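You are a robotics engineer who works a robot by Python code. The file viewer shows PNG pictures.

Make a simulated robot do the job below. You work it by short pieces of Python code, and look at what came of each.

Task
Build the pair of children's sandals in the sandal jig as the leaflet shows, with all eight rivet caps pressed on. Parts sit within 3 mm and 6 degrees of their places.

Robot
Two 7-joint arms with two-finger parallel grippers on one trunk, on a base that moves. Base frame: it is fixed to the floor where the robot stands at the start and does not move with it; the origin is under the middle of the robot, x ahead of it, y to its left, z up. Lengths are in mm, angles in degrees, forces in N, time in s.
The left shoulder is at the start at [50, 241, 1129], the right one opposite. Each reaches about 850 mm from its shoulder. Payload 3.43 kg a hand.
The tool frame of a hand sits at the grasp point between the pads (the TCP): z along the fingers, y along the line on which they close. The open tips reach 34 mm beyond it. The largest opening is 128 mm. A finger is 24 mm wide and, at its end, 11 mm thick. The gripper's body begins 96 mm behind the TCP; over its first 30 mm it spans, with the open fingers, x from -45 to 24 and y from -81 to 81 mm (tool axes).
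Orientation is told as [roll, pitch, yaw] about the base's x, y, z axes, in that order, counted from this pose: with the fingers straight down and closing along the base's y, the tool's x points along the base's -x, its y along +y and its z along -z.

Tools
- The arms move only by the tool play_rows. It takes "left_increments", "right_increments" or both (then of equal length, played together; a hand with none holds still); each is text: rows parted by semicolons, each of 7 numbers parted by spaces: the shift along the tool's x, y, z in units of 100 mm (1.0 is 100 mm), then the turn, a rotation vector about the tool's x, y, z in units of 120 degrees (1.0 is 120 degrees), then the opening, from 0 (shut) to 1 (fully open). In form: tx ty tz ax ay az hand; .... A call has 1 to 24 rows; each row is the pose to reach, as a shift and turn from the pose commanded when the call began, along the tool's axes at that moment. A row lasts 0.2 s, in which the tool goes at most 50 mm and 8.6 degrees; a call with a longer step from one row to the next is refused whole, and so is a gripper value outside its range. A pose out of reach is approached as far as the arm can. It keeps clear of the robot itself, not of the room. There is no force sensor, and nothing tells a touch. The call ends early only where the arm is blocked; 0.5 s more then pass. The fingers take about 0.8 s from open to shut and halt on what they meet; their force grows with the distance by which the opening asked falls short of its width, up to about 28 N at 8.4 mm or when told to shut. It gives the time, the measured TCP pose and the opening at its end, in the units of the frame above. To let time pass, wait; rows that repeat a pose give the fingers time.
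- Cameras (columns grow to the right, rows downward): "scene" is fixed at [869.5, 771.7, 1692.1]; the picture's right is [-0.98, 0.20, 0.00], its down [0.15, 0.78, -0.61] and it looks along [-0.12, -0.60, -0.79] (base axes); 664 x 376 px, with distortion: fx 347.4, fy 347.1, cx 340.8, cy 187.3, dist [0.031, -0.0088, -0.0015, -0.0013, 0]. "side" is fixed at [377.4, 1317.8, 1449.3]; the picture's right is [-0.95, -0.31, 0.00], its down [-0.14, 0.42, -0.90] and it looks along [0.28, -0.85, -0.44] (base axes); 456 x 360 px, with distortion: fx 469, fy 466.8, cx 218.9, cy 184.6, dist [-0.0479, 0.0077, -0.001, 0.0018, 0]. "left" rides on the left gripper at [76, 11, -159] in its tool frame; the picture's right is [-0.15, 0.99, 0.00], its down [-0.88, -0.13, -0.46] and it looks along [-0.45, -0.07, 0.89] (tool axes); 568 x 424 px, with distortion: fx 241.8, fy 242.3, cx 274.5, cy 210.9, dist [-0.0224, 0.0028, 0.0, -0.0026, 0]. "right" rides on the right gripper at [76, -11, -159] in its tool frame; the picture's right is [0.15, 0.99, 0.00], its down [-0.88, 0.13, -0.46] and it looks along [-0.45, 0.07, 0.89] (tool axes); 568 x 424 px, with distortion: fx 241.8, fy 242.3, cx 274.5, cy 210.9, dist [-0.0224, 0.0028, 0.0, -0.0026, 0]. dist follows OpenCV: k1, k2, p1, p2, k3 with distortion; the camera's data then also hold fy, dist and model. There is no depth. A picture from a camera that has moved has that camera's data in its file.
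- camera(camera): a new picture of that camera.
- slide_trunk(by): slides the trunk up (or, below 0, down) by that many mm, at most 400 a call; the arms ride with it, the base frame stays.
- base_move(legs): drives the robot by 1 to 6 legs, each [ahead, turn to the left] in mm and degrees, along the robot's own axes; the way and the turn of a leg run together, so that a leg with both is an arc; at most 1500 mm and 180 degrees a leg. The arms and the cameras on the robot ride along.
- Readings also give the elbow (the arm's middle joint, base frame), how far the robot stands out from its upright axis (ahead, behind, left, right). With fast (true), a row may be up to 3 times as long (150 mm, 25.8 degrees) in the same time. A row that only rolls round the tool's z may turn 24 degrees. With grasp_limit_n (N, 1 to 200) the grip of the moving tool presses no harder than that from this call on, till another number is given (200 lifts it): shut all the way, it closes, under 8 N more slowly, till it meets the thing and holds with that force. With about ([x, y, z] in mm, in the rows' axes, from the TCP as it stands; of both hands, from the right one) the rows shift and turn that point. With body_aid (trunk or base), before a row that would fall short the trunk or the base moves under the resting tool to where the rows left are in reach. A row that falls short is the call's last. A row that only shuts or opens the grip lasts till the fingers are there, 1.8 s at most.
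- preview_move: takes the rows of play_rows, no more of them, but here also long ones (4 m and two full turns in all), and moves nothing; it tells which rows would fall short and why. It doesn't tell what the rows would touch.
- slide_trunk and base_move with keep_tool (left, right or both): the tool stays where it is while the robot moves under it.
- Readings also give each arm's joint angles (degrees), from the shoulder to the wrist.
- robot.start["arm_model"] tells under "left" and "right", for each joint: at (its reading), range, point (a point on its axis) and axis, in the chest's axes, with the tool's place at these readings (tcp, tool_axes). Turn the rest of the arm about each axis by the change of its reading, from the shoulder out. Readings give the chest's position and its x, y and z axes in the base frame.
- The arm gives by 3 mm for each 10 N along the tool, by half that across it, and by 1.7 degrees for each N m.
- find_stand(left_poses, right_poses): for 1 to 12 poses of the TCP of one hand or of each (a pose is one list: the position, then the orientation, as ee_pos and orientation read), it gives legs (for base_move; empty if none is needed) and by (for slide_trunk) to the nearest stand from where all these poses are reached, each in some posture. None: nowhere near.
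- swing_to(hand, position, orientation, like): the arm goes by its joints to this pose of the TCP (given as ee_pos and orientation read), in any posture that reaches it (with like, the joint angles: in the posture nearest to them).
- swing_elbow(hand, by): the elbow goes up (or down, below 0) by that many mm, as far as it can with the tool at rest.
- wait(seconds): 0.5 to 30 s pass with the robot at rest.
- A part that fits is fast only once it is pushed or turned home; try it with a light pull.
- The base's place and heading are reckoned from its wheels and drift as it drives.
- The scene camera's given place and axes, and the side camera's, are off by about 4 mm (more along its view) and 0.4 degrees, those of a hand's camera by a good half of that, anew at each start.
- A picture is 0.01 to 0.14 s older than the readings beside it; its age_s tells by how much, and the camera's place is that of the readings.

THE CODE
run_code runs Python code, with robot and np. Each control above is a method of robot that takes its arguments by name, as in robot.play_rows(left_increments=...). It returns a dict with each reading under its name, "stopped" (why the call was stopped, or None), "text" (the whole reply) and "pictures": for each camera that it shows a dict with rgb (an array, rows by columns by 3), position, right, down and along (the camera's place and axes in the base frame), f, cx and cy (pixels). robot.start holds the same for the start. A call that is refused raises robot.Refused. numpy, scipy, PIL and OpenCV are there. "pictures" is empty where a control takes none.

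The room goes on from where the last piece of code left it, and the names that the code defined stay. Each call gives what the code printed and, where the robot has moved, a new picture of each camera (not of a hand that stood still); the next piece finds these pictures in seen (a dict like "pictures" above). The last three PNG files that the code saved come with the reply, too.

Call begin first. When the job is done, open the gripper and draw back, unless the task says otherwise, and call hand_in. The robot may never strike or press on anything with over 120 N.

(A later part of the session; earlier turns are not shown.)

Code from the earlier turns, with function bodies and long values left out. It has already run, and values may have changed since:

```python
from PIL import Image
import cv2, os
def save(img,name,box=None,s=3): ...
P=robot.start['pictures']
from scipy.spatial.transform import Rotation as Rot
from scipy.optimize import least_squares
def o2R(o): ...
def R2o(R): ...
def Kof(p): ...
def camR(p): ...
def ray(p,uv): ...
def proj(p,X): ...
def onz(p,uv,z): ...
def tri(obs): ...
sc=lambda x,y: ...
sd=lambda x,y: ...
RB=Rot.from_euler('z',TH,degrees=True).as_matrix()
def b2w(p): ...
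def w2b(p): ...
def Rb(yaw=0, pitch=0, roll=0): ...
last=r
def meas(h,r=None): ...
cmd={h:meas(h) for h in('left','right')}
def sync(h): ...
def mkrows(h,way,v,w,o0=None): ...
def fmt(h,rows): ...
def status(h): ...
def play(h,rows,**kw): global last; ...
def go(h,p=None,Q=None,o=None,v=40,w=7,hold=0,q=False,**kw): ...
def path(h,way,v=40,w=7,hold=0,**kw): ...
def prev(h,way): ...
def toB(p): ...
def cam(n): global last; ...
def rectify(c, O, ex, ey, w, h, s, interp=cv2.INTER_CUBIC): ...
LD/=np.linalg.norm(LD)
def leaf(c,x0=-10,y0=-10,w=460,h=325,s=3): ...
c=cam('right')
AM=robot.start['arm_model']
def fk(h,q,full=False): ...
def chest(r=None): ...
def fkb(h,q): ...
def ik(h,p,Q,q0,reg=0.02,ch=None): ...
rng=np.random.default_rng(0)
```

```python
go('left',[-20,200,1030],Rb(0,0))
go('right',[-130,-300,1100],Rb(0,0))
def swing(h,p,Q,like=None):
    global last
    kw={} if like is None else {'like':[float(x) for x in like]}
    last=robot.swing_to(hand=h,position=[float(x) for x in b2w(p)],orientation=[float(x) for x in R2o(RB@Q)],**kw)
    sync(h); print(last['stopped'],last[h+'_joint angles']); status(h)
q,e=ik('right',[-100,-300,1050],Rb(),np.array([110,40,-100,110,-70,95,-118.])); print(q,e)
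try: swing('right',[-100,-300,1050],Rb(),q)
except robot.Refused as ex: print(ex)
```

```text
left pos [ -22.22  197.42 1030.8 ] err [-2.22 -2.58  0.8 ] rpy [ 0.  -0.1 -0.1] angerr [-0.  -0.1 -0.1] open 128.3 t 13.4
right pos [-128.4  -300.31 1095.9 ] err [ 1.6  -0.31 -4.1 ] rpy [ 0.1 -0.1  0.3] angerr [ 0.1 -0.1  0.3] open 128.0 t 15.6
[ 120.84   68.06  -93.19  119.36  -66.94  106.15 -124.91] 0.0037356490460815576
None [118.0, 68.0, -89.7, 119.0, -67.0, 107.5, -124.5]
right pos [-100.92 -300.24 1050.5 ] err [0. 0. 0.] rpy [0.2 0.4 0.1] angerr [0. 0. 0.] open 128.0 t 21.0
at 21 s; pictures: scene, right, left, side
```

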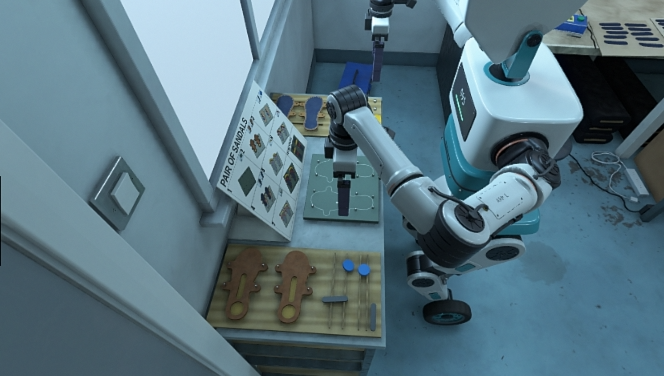

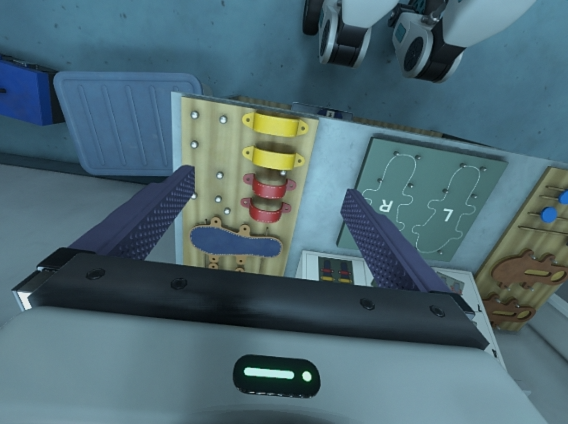

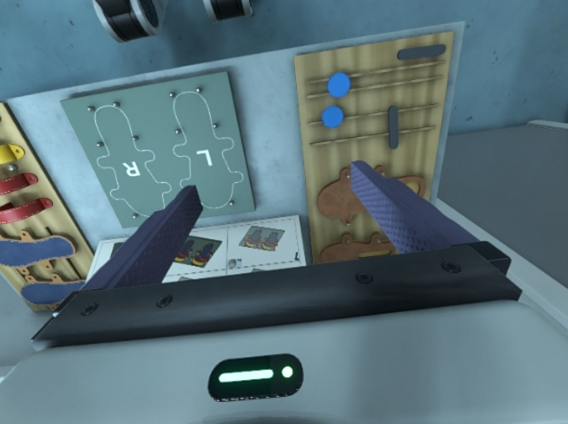

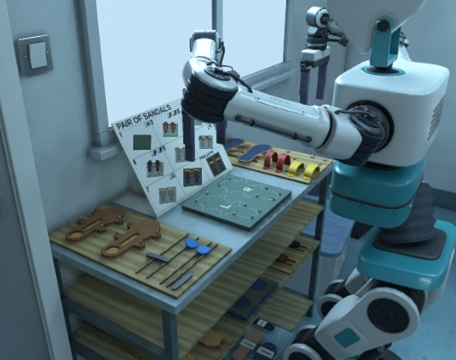

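```python
def top(c,u0,u1,v0,v1,z,s=4):
    # picture up = +u, right = -v
    return rectify(c,[u1,v1,z],[0,-1,0],[-1,0,0],v1-v0,u1-u0,s)
def grid(im,u0,u1,v0,v1,s,step=20):
    im=im.copy()
    for u in np.arange(np.ceil(u0/step)*step,u1,step):
        y=int((u1-u)*s); cv2.line(im,(0,y),(10,y),(255,255,0),1); cv2.putText(im,'%d'%u,(12,y+4),0,0.4,(255,255,0),1)
    for v in np.arange(np.ceil(v0/step)*step,v1,step):
        x=int((v1-v)*s); cv2.line(im,(x,0),(x,10),(255,255,0),1); cv2.putText(im,'%d'%v,(x-12,22),0,0.4,(255,255,0),1)
    return im
def showtop(c,u0,u1,v0,v1,z,s,name,step=20):
    Image.fromarray(grid(top(c,u0,u1,v0,v1,z,s),u0,u1,v0,v1,s,step)).save(name)
views={}
go('left',[20,350,870],Rb(0,0),hold=2)
views['L1']=cam('left')
showtop(views['L1'],-130,190,230,490,768,3.5,'a.png')
go('right',[20,-360,880],Rb(0,0),hold=2)
views['R1']=cam('right')
showtop(views['R1'],-140,180,-490,-230,762,3.5,'b.png')
```

```text
left pos [ 19.84 348.02 869.2 ] err [-0.16 -1.98 -0.8 ] rpy [ 0.   0.  -0.1] angerr [ 0.  -0.  -0.1] open 128.3 t 22.7
right pos [  21.88 -358.48  883.4 ] err [1.88 1.52 3.4 ] rpy [-0.2 -0.6  0. ] angerr [-0.2 -0.6 -0. ] open 128.0 t 24.5
at 24 s; pictures: scene, right, left, side, a.png, b.png
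```

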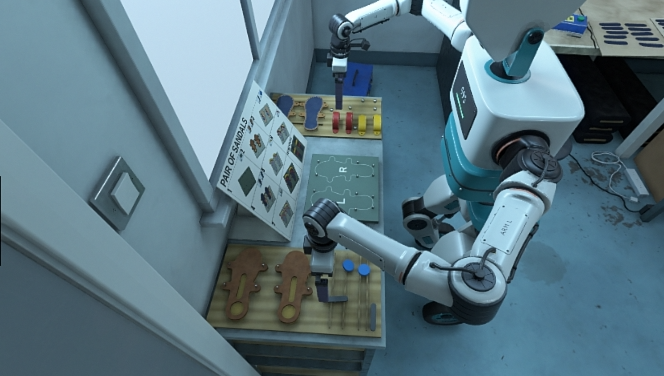

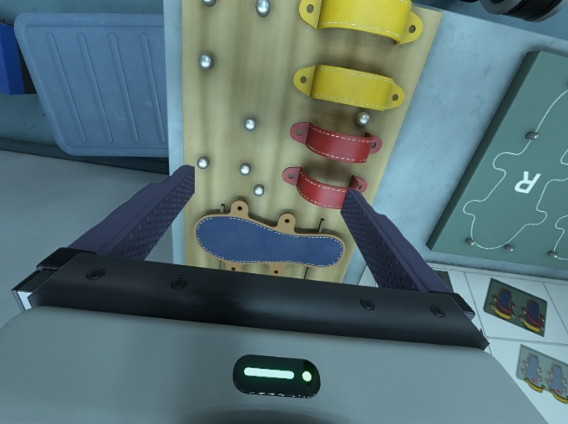

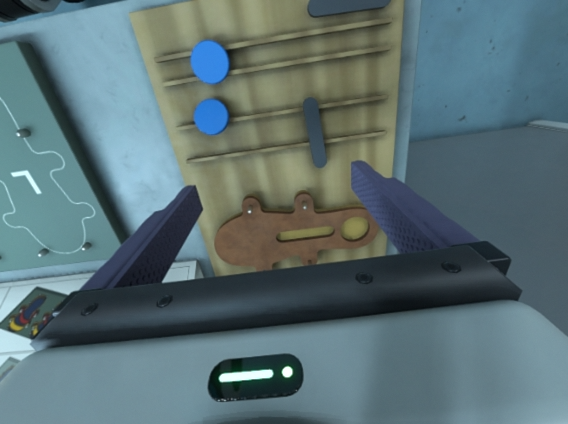

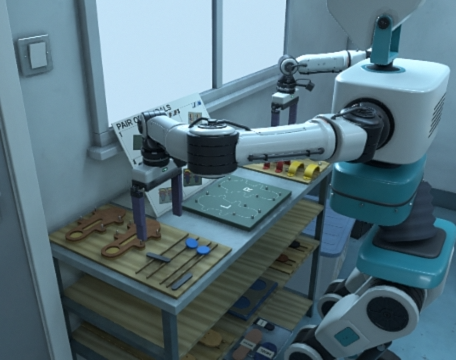

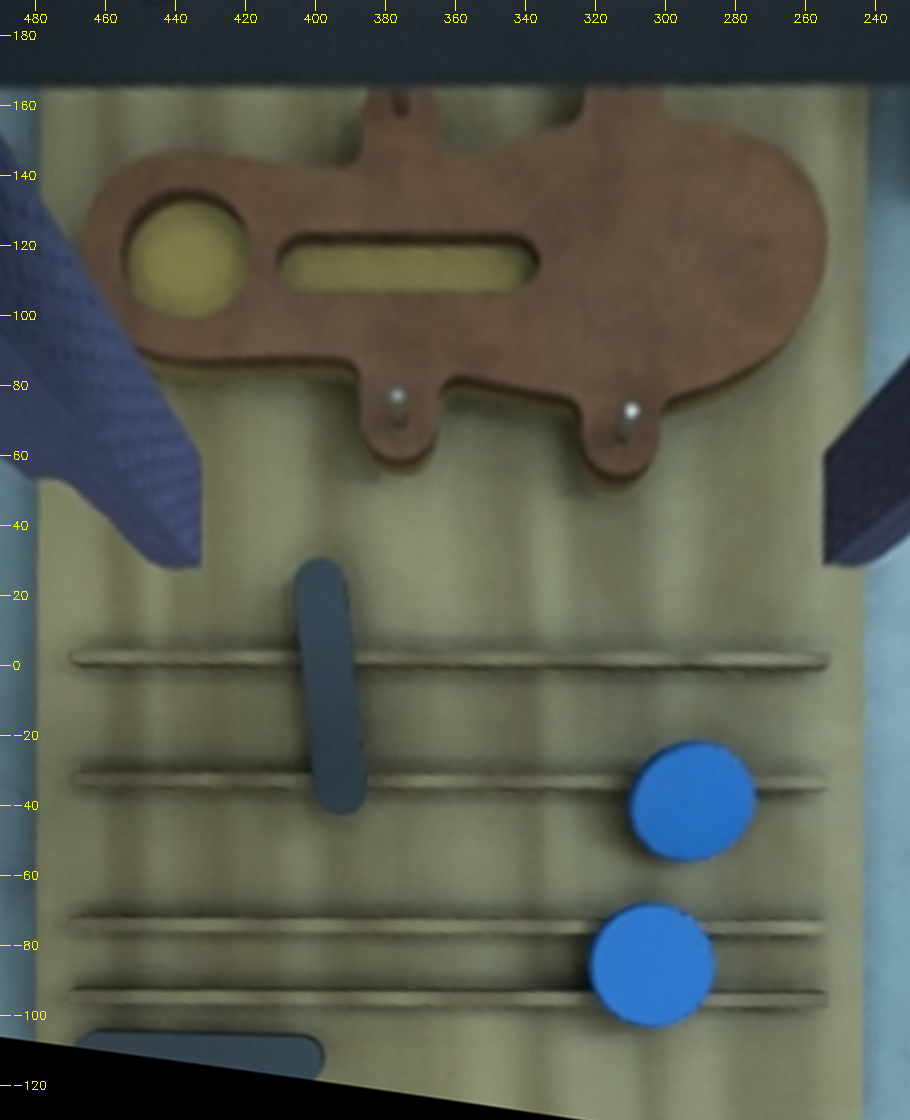

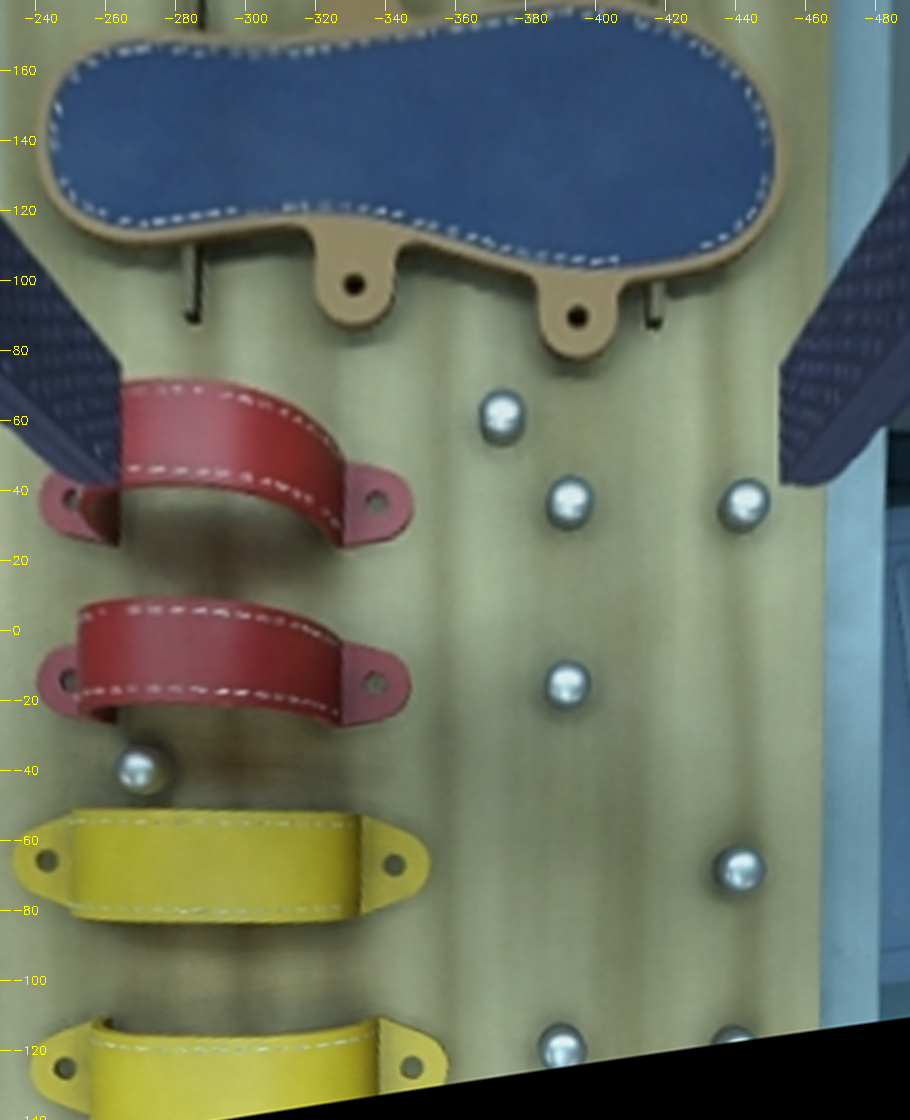

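```python
go('left',[130,350,880],Rb(0,-25),hold=2)
views['L2']=cam('left')
showtop(views['L2'],40,360,230,490,768,3.5,'a.png')
go('right',[130,-350,880],Rb(0,-25),hold=2)
views['R2']=cam('right')
showtop(views['R2'],40,360,-490,-230,768,3.5,'b.png')
save(P['scene']['rgb'],'c.png',(180,0,340,260),4)
```

```text
left pos [128.57 346.16 879.6 ] err [-1.43 -3.84 -0.4 ] rpy [  0.1 -25.   -0.2] angerr [ 0.09 -0.   -0.16] open 128.3 t 25.8
right pos [ 132.99 -349.7   882.  ] err [2.99 0.3  2.  ] rpy [ -0.1 -25.4  -0.1] angerr [-0.09 -0.4  -0.14] open 128.0 t 27.3
at 27 s; pictures: scene, right, left, side, a.png, b.png, c.png
```

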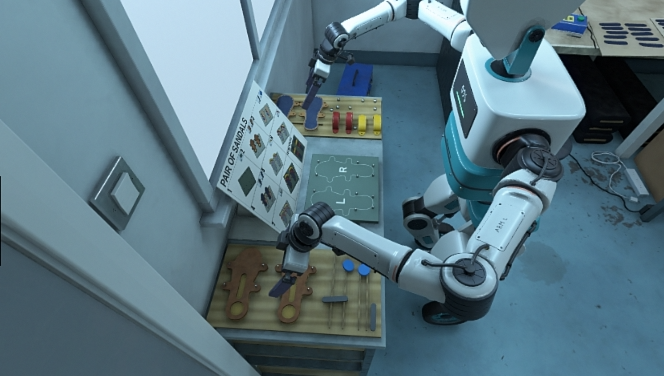

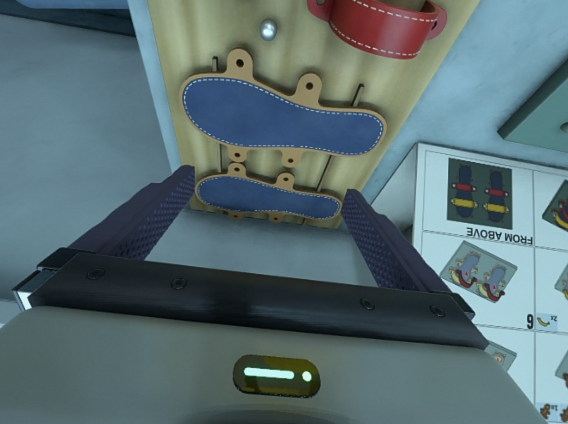

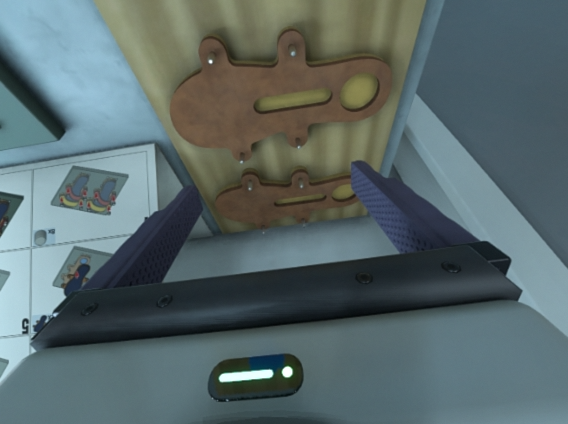

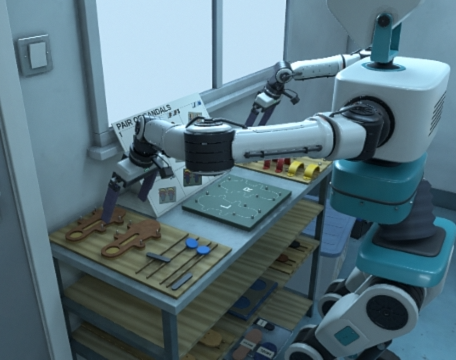

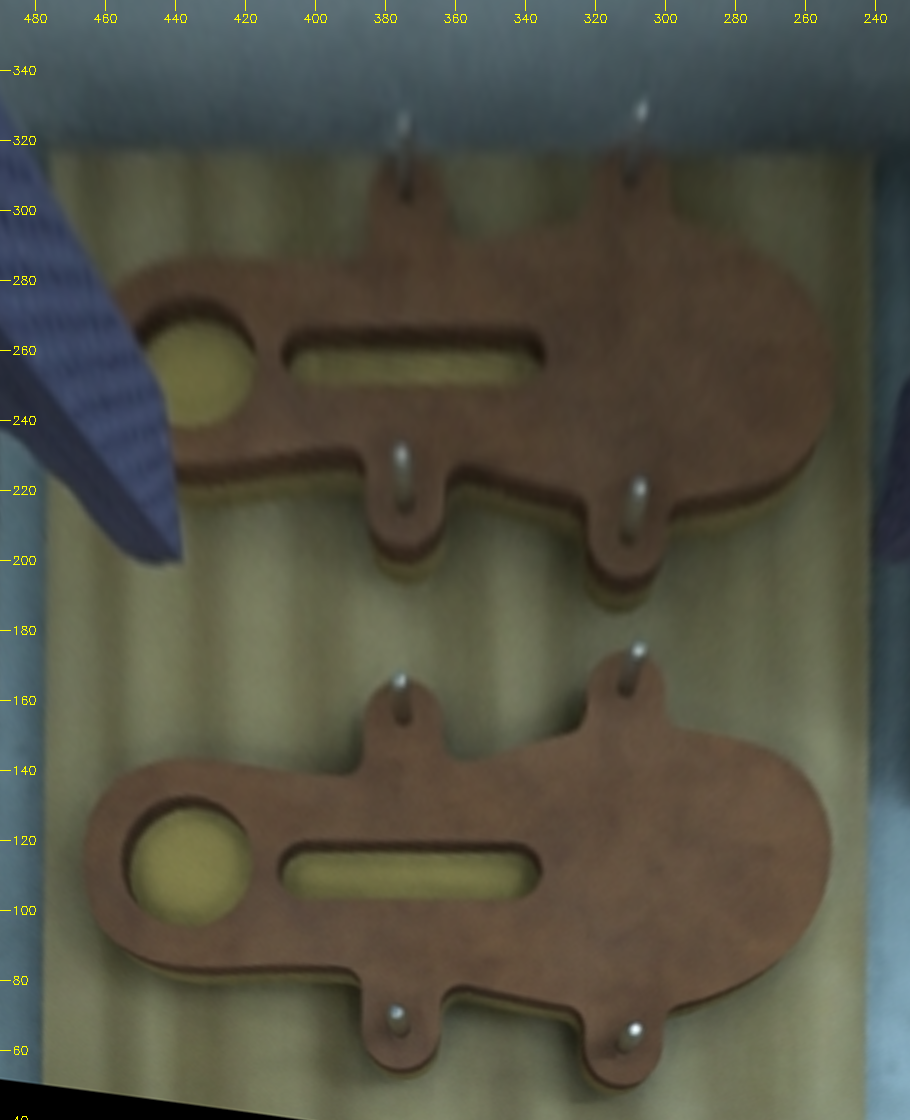

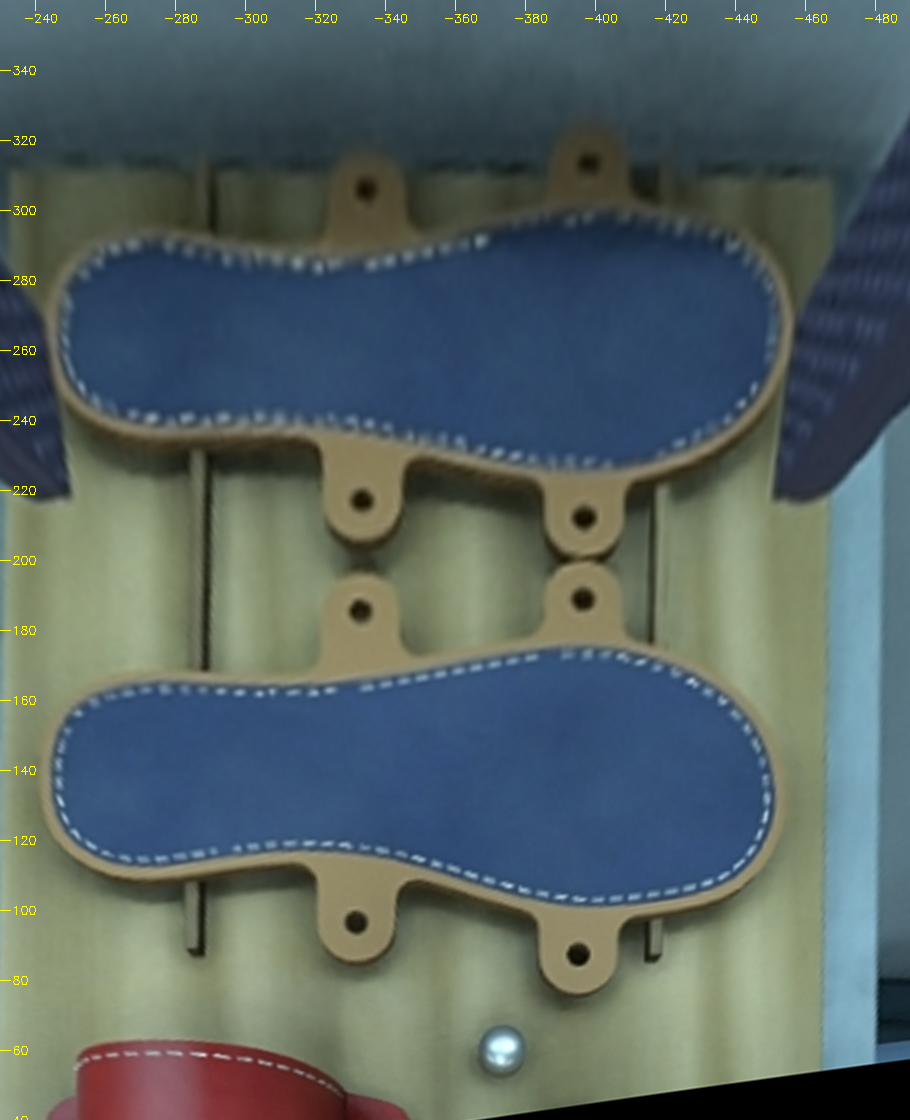

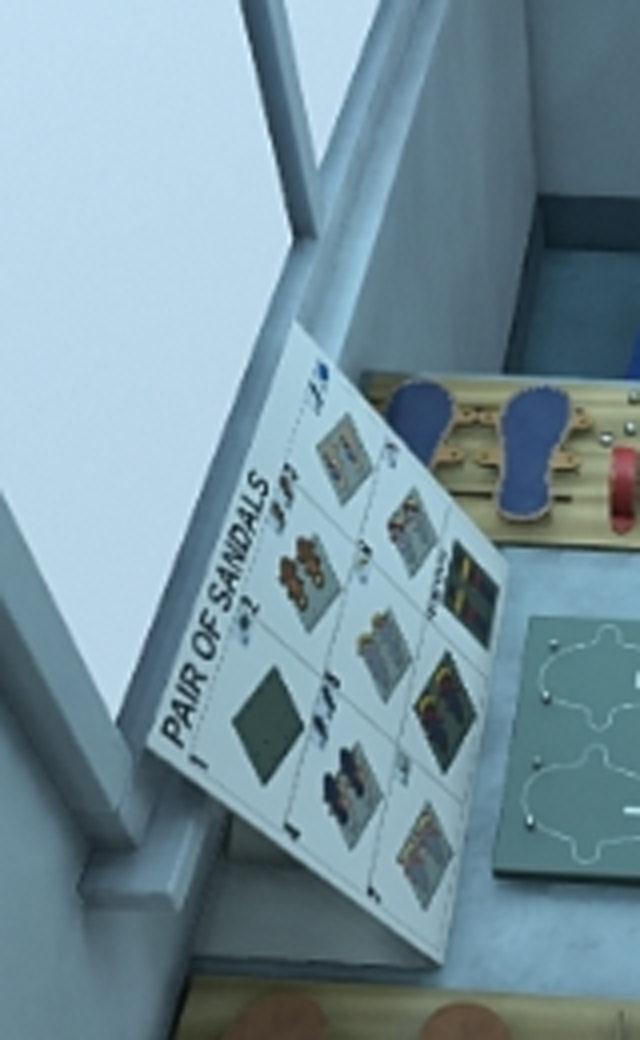

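```python
save(P['scene']['rgb'],'a.png',(190,190,250,250),14)
save(P['side']['rgb'],'b.png',(75,120,135,180),14)
save(P['side']['rgb'],'c.png',(180,40,320,180),7)
```

```text
at 27 s; pictures: a.png, b.png, c.png
```

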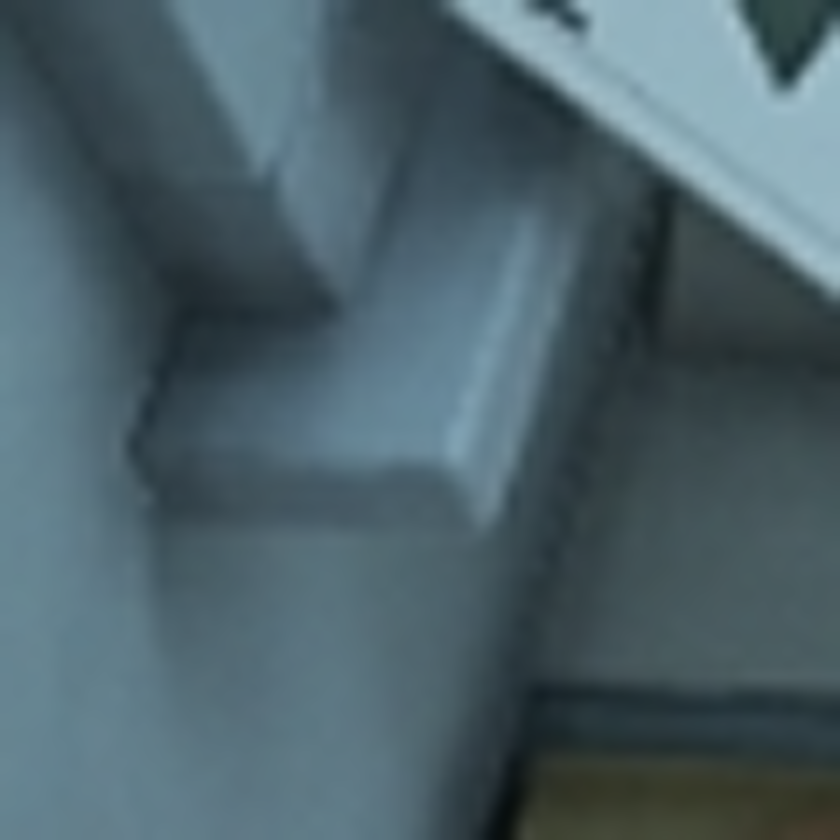

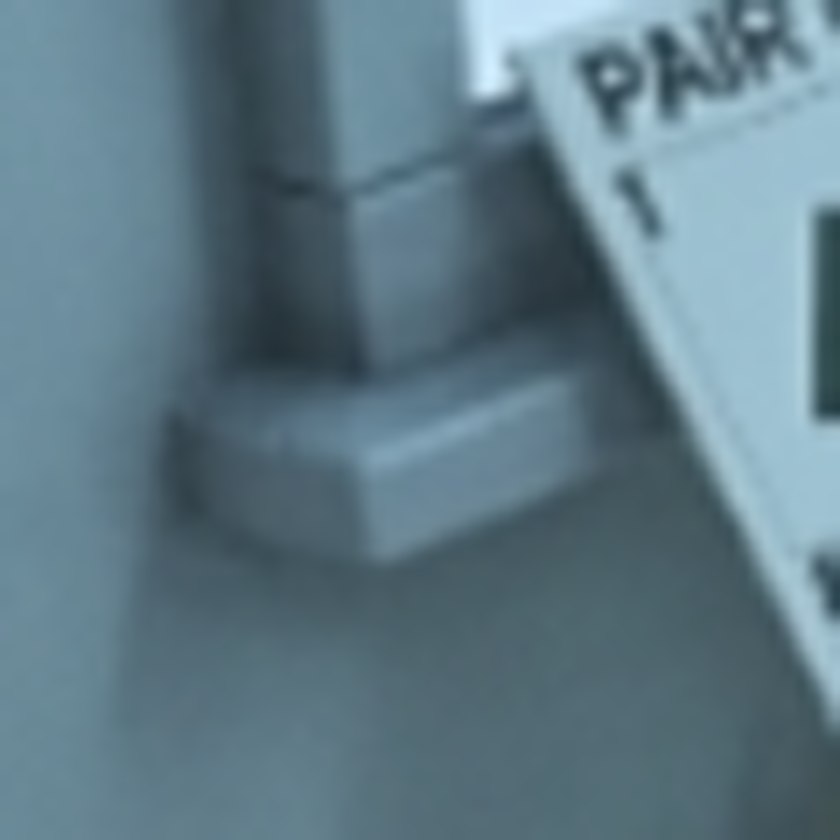

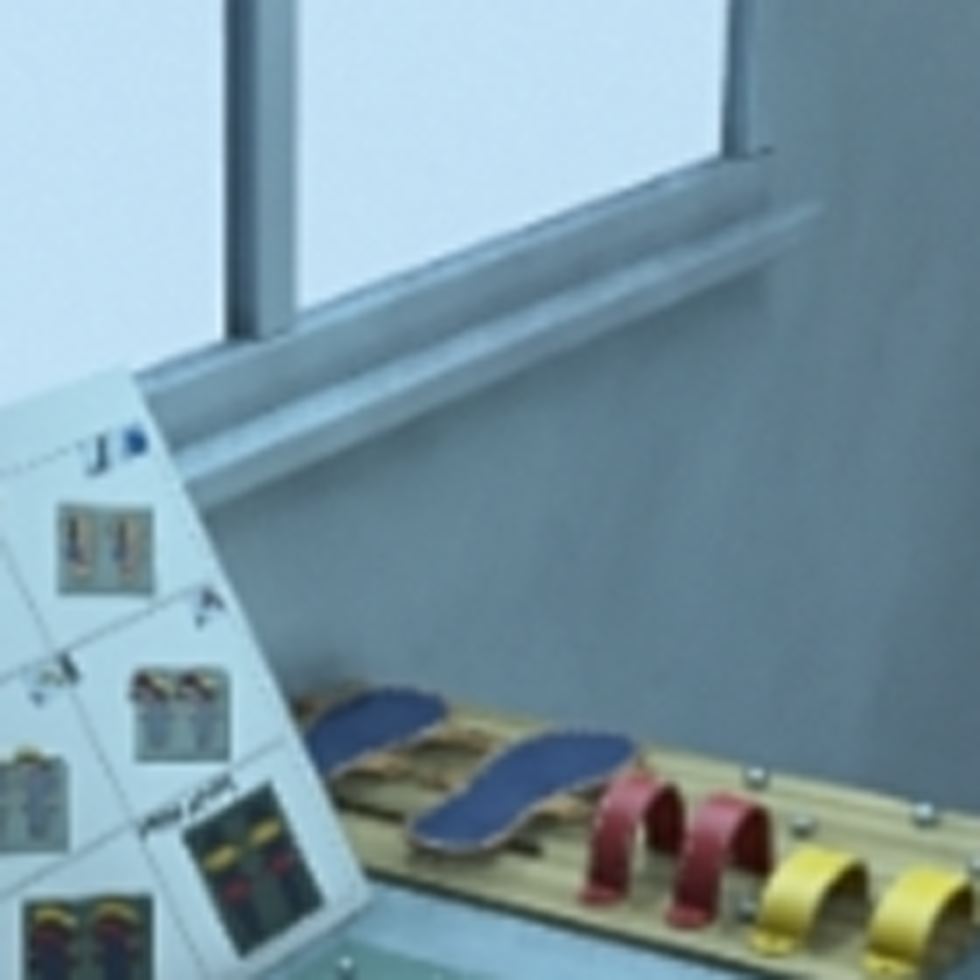

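```python
PS={k:toB(P[k]) for k in('scene','side')}
s1=lambda x,y:(190+(x+.5)/14-.5,190+(y+.5)/14-.5); s2=lambda x,y:(75+(x+.5)/14-.5,120+(y+.5)/14-.5)
for k,(a,b) in {'sill top':((452,462),(362,462)),'sill bot':((485,522),(378,562)),'wall':((130,450),(172,410)),'frame':((345,305),(372,380))}.items():
    print(k,*tri([(PS['scene'],s1(*a)),(PS['side'],s2(*b))]))
go('left',[0,350,900],Rb(-90,0),hold=2)
print(last['left_joint angles'])
go('right',[0,-350,900],Rb(-90,0),hold=2)
print(last['right_joint angles'])
c=cam('side'); save(c['rgb'],'a.png',(100,60,330,260),5)
c=cam('scene'); save(c['rgb'],'b.png',(260,0,460,330),4)
```

```text
sill top [285.46 280.67 957.28] [0.0, 0.0]
sill bot [285.85 279.38 934.93] [0.0, 0.0]
wall [342.61 279.69 955.66] [0.4, 0.3]
frame [312.58 250.67 959.36] [0.1, 0.1]
STOPPED None 
 t: 28.7
left_ee_pos: [897.3, 379.1, 886.6]
left_orientation: [4.6, -18.6, -41.5]
left_opening: 128.3
left_joint angles: [105.1, 60.4, -115.0, 94.8, -90.4, 59.8, -172.2]
left_elbow: [609.3, 612.5, 1171.5]
left hand out of reach, approached as far as the arm can: row 5 (row 5: joint 7 at its end (1 is at the shoulder); short by 9.0 mm and 7.0 degrees)
right_ee_pos: [760.3, -303.9, 882.1]
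right_orientation: [-0.1, -25.3, -14.8]
right_opening: 128.0
right_joint angles: [89.9, 60.4, -97.1, 94.3, -106.8, 62.6, -140.2]
right_elbow: [371.8, -360.8, 1133.8]
left joints allow a turn about the tool's z of: [0.0, -340.0]
trunk travel left (down, up): [-306.0, 95.0]
robot x, y, heading: [283.6, 179.1, -13.8]
stands out: [606.0, 280.0, 570.0, 565.0]
chest position: [281.7, 177.9, 1135.8]
chest axes: [[0.9708, -0.2401, 0.0], [0.2401, 0.9708, 0.0001], [0.0, -0.0001, 1.0]]
Traceback (most recent call last):
  File "code13", line 6, in <module>
    go('left',[0,350,900],Rb(-90,0),hold=2)
    ~~^^^^^^^^^^^^^^^^^^^^^^^^^^^^^^^^^^^^^
  File "code5", line 43, in go
    play(h,rows,**kw)
    ~~~~^^^^^^^^^^^^^
  File "code5", line 38, in play
    print('STOPPED',last['stopped'],'\n',last['text']); sync(h); raise RuntimeError('stopped')
                                                                 ^^^^^^^^^^^^^^^^^^^^^^^^^^^^^
RuntimeError: stopped
at 29 s; pictures: scene, left, side
```

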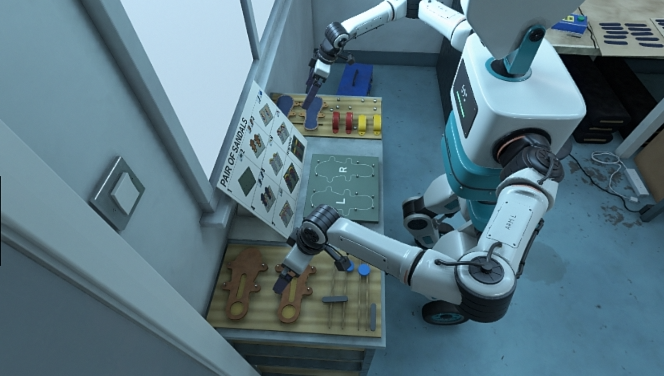

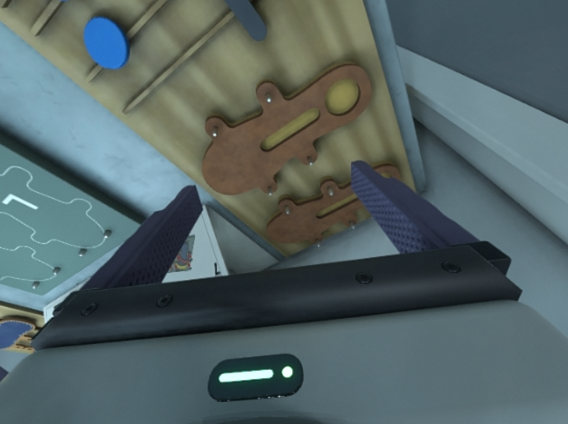

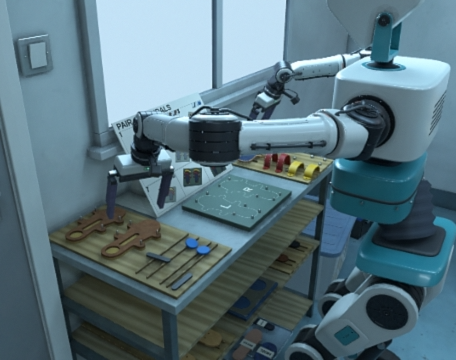

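```python
def mv(h,p=None,Q=None,o=None,v=40,w=7,n=2,tol=0.5,atol=0.25,q=False,**kw):
    """free-air move, corrected on the measured pose"""
    p=cmd[h][0].copy() if p is None else np.array(p,float); Q=cmd[h][1].copy() if Q is None else Q
    for i in range(n+1):
        sync(h); go(h,p,Q,o,v,w,hold=1,q=True,**kw)
        pm,Qm=meas(h); e=np.linalg.norm(pm-p); a=np.degrees(Rot.from_matrix(Qm@Q.T).magnitude())
        if e<tol and a<atol: break
    if not q: print(i,end=' '); status(h)
mv('left',[0,330,920],Rb(0,0),n=0)
mv('right',[-20,-380,950],Rb(0,0),n=0)
cal={'left':[],'right':[]}
def snap(h):
    c=cam(h); c['tp'],c['tQ']=meas(h); c['q']=last[h+'_joint angles']; c['hand']=h; c['open']=last[h+'_opening']; return c
for p,Q in [([10,60,880],Rb(0,0)),([10,-30,850],Rb(0,0)),([30,40,840],Rb(0,-15)),([0,20,860],Rb(45,0)),([0,40,850],Rb(90,0)),([0,40,880],Rb(90,15)),([0,40,860],Rb(135,0)),([0,40,850],Rb(180,0)),([-10,-20,880],Rb(180,0))]:
    mv('left',p,Q); cal['left'].append(snap('left'))
ims=[top(c,-130,130,-150,150,770,1.5) for c in cal['left']]
Image.fromarray(np.vstack([np.hstack(ims[i:i+3]) for i in(0,3,6)])).save('a.png')
c=cal['left'][0]; print((c['position']-c['tp'])@c['tQ'], c['tQ'].T@camR(c))
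```

```text
0 left pos [ -0.17 333.26 921.3 ] err [-0.17  3.26  1.3 ] rpy [0.2 0.1 0. ] angerr [ 0.2  0.1 -0. ] open 128.3 t 30.1
0 right pos [ -20.48 -380.66  949.4 ] err [-0.48 -0.66 -0.6 ] rpy [ 0.1  0.  -0.2] angerr [ 0.1 -0.  -0.2] open 128.0 t 31.6
2 left pos [  9.37  62.01 880.1 ] err [-0.63  2.01  0.1 ] rpy [-0.3 -0.4 -0.3] angerr [-0.3 -0.4 -0.3] open 128.3 t 34.6
2 left pos [ 10.65 -31.53 850.1 ] err [ 0.65 -1.53  0.1 ] rpy [0.1 0.1 0.3] angerr [0.1 0.1 0.3] open 128.3 t 37.3
2 left pos [ 30.33  41.25 839.3 ] err [ 0.33  1.25 -0.7 ] rpy [ -0.3 -15.    0.2] angerr [-0.29 -0.    0.12] open 128.3 t 39.7
2 left pos [ -0.69  21.94 858.5 ] err [-0.69  1.94 -1.5 ] rpy [ 0.2 -0.3 44.9] angerr [ 0.35 -0.07 -0.1 ] open 128.3 t 42.9
2 left pos [  0.43  40.12 849.6 ] err [ 0.43  0.12 -0.4 ] rpy [ 0.   0.3 90.1] angerr [-0.3 -0.   0.1] open 128.3 t 45.8
2 left pos [  0.81  38.67 880.3 ] err [ 0.81 -1.33  0.3 ] rpy [ 0.4 15.3 90.1] angerr [-0.3   0.39 -0.  ] open 128.3 t 48.1
2 left pos [  0.68  39.57 861.5 ] err [ 0.68 -0.43  1.5 ] rpy [ -0.1   0.  135. ] angerr [ 0.07 -0.07  0.  ] open 128.3 t 51.1
2 left pos [ -1.02  40.15 848.5 ] err [-1.02  0.15 -1.5 ] rpy [   0.1   -0.1 -180. ] angerr [-0.1  0.1  0. ] open 128.3 t 54.0
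2 left pos [-10.51 -20.64 880.  ] err [-0.51 -0.64 -0.  ] rpy [   0.1   -0.1 -180. ] angerr [-0.1  0.1  0. ] open 128.3 t 55.9
[  76.09   10.26 -158.99] [[-0.14 -0.88 -0.45]
 [ 0.99 -0.13 -0.07]
 [-0.   -0.45  0.89]]
at 56 s; pictures: scene, right, left, side, a.png
```

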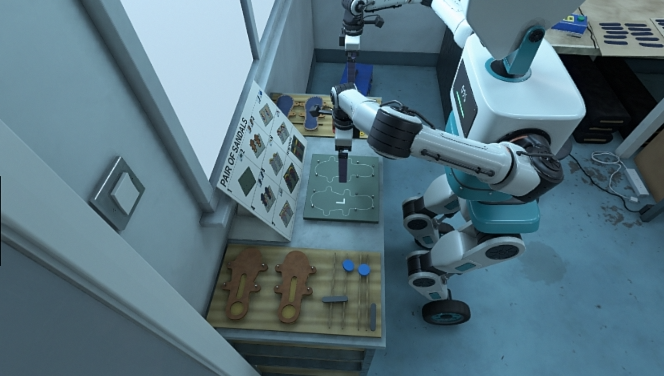

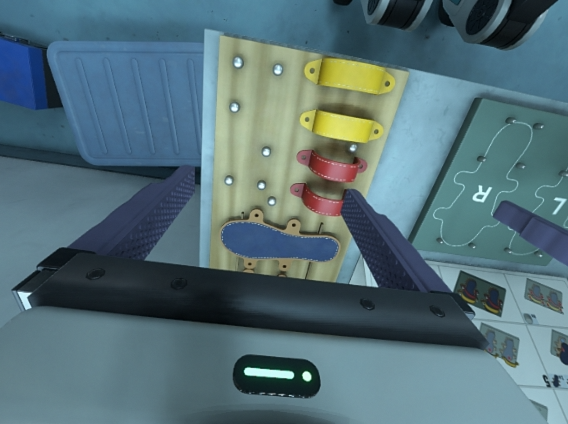

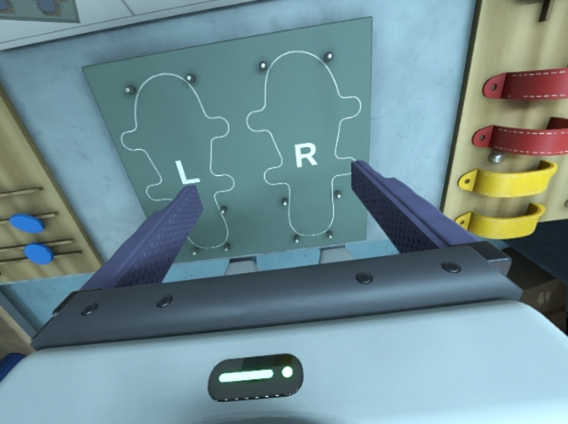

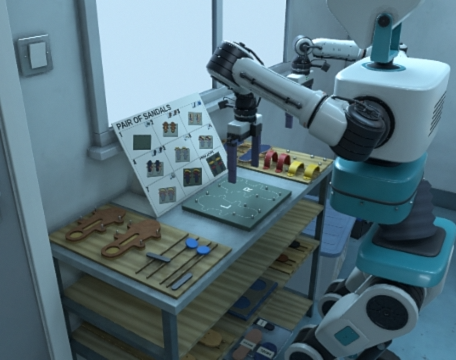

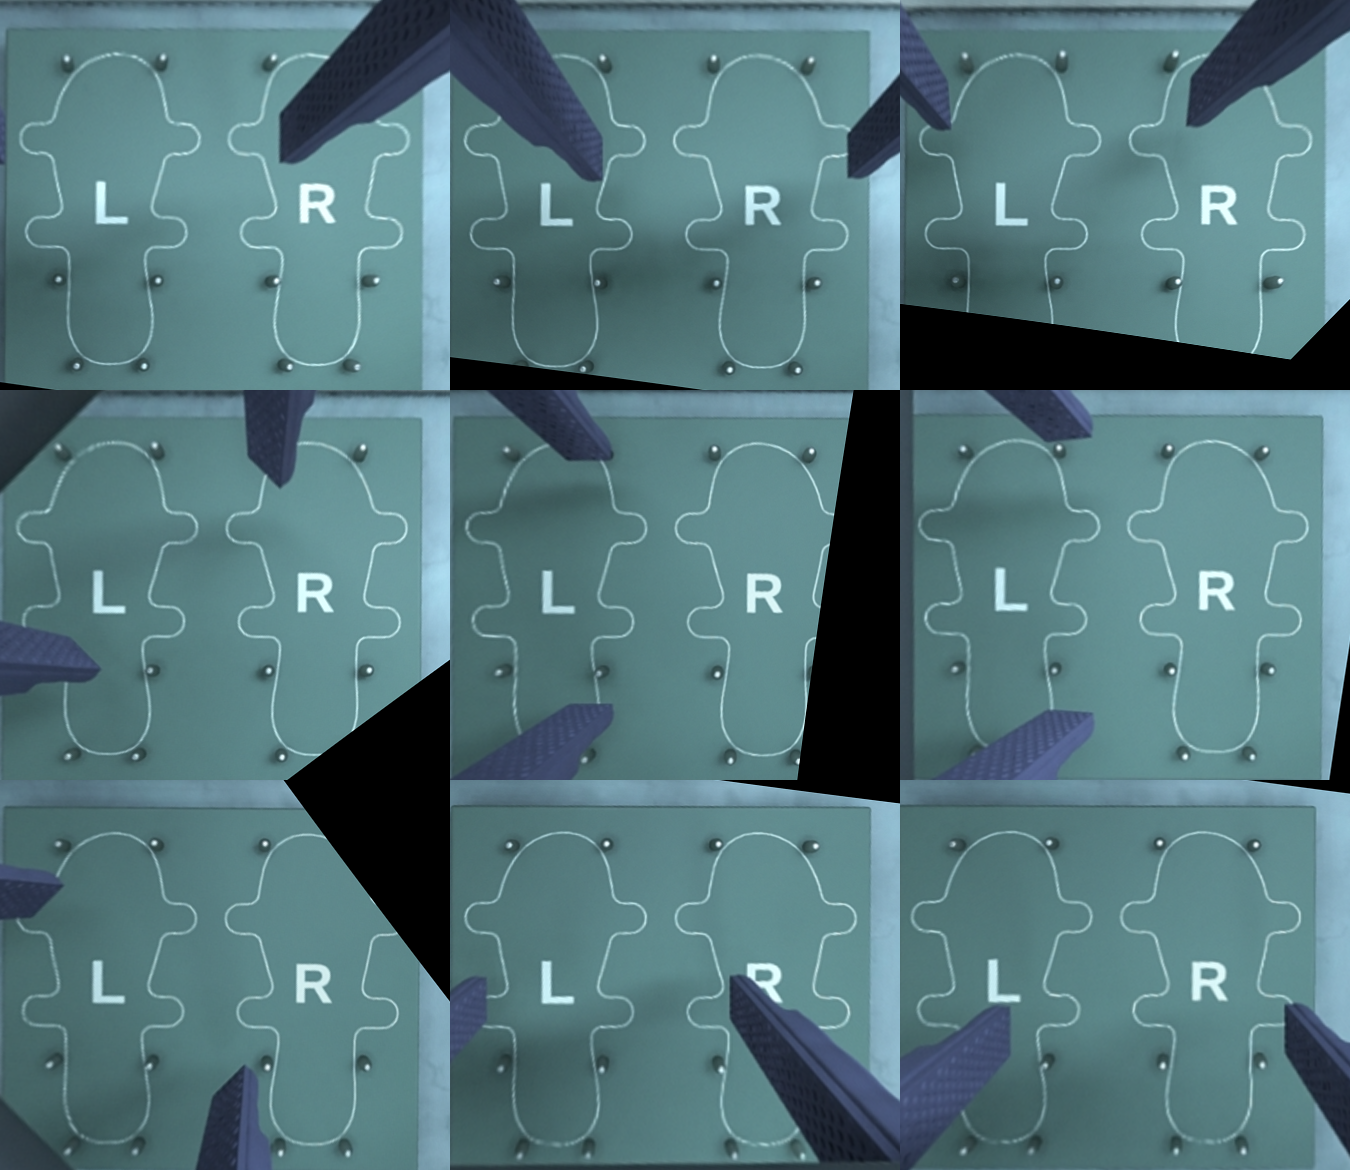

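```python
for c in cal['left']: print((c['position']-c['tp'])@c['tQ'], np.degrees(Rot.from_matrix(c['tQ'].T@camR(c)).as_rotvec()), c['r']['text'][:20])
mv('left',[-10,330,920],Rb(180,0),n=0)
def snap(h):
    c=cam(h); c['tp'],c['tQ']=meas(h); c['q']=last[h+'_joint angles']; c['hand']=h; c['open']=last[h+'_opening']; c['cmd']=(cmd[h][0].copy(),cmd[h][1].copy()); c['base']=last['robot x, y, heading']; c['chest']=chest(); return c
sync('right')
for p,Q in [([10,-60,880],Rb(0,0)),([10,-60,850],Rb(0,0)),([10,30,850],Rb(0,0)),([10,33,850],Rb(0,0)),([12,33,850],Rb(0,0)),([30,-40,840],Rb(0,-15)),([0,-20,860],Rb(-45,0)),([0,-40,850],Rb(-90,0)),([0,-40,880],Rb(-90,15)),([0,-40,860],Rb(-135,0)),([0,-40,850],Rb(-180,0)),([-10,20,880],Rb(-180,0))]:
    go('right',p,Q,hold=2); cal['right'].append(snap('right'))
ims=[top(c,-130,130,-150,150,770,1.1) for c in cal['right']]
Image.fromarray(np.vstack([np.hstack(ims[i:i+4]) for i in(0,4,8)])).save('a.png')
```

```text
[  76.09   10.26 -158.99] [-20.05 -23.13  96.28] taken
[  77.98   13.37 -160.14] [-19.99 -23.34  96.39] taken
[  78.41   11.46 -159.49] [-19.95 -23.27  96.35] taken
[  76.7    12.25 -160.26] [-19.97 -23.18  96.32] taken
[  75.42   13.02 -159.01] [-20.23 -23.28  96.37] taken
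[  75.47   10.46 -159.26] [-20.09 -23.4   96.37] taken
[  74.73   10.38 -157.92] [-20.07 -23.12  96.55] taken
[  77.7    10.63 -160.02] [-20.02 -23.35  96.32] taken
[  77.29   11.05 -159.32] [-19.91 -23.22  96.28] taken
0 left pos [-13.33 327.85 922.1 ] err [-3.33 -2.15  2.1 ] rpy [ -0.4   0.5 179.9] angerr [ 0.4 -0.5 -0.1] open 128.3 t 58.4
right pos [  9.04 -62.04 880.7 ] err [-0.96 -2.04  0.7 ] rpy [-0.3  0.1  0.2] angerr [-0.3  0.1  0.2] open 128.0 t 60.8
right pos [  9.74 -61.96 849.2 ] err [-0.26 -1.96 -0.8 ] rpy [-0.2  0.1  0.3] angerr [-0.2  0.1  0.3] open 128.0 t 61.6
right pos [  8.45  28.89 847.5 ] err [-1.55 -1.11 -2.5 ] rpy [-0.3  0.1  0.3] angerr [-0.3  0.1  0.3] open 128.0 t 62.7
right pos [  9.01  30.28 848.5 ] err [-0.99 -2.72 -1.5 ] rpy [-0.2  0.1  0.3] angerr [-0.2  0.1  0.3] open 128.0 t 63.3
right pos [ 10.19  30.9  848.4 ] err [-1.81 -2.1  -1.6 ] rpy [-0.2  0.1  0.3] angerr [-0.2  0.1  0.3] open 128.0 t 64.0
right pos [ 29.01 -41.6  837.3 ] err [-0.99 -1.6  -2.7 ] rpy [ -0.2 -15.1   0.4] angerr [-0.19 -0.1   0.35] open 128.0 t 65.2
right pos [ -1.74 -21.75 858.5 ] err [-1.74 -1.75 -1.5 ] rpy [ -0.2  -0.2 -44.9] angerr [-0.28 -0.    0.1 ] open 128.0 t 67.2
right pos [ -0.65 -42.45 849.5 ] err [-0.65 -2.45 -0.5 ] rpy [  0.2  -0.4 -90. ] angerr [-0.4 -0.2  0. ] open 128.0 t 69.1
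right pos [ -1.92 -39.58 878.1 ] err [-1.92  0.42 -1.9 ] rpy [  0.1  14.7 -89.6] angerr [-0.3  -0.1   0.37] open 128.0 t 70.2
right pos [ -2.02 -41.57 858.  ] err [-2.02 -1.57 -2.  ] rpy [   0.1   -0.3 -134.7] angerr [-0.28  0.14  0.3 ] open 128.0 t 72.1
right pos [ -1.12 -41.85 847.6 ] err [-1.12 -1.85 -2.4 ] rpy [   0.1   -0.2 -180. ] angerr [-0.1  0.2  0. ] open 128.0 t 74.0
right pos [-11.93  20.65 877.2 ] err [-1.93  0.65 -2.8 ] rpy [   0.2   -0.2 -179.9] angerr [-0.2  0.2  0.1] open 128.0 t 74.9
at 75 s; pictures: scene, right, left, side, a.png
```

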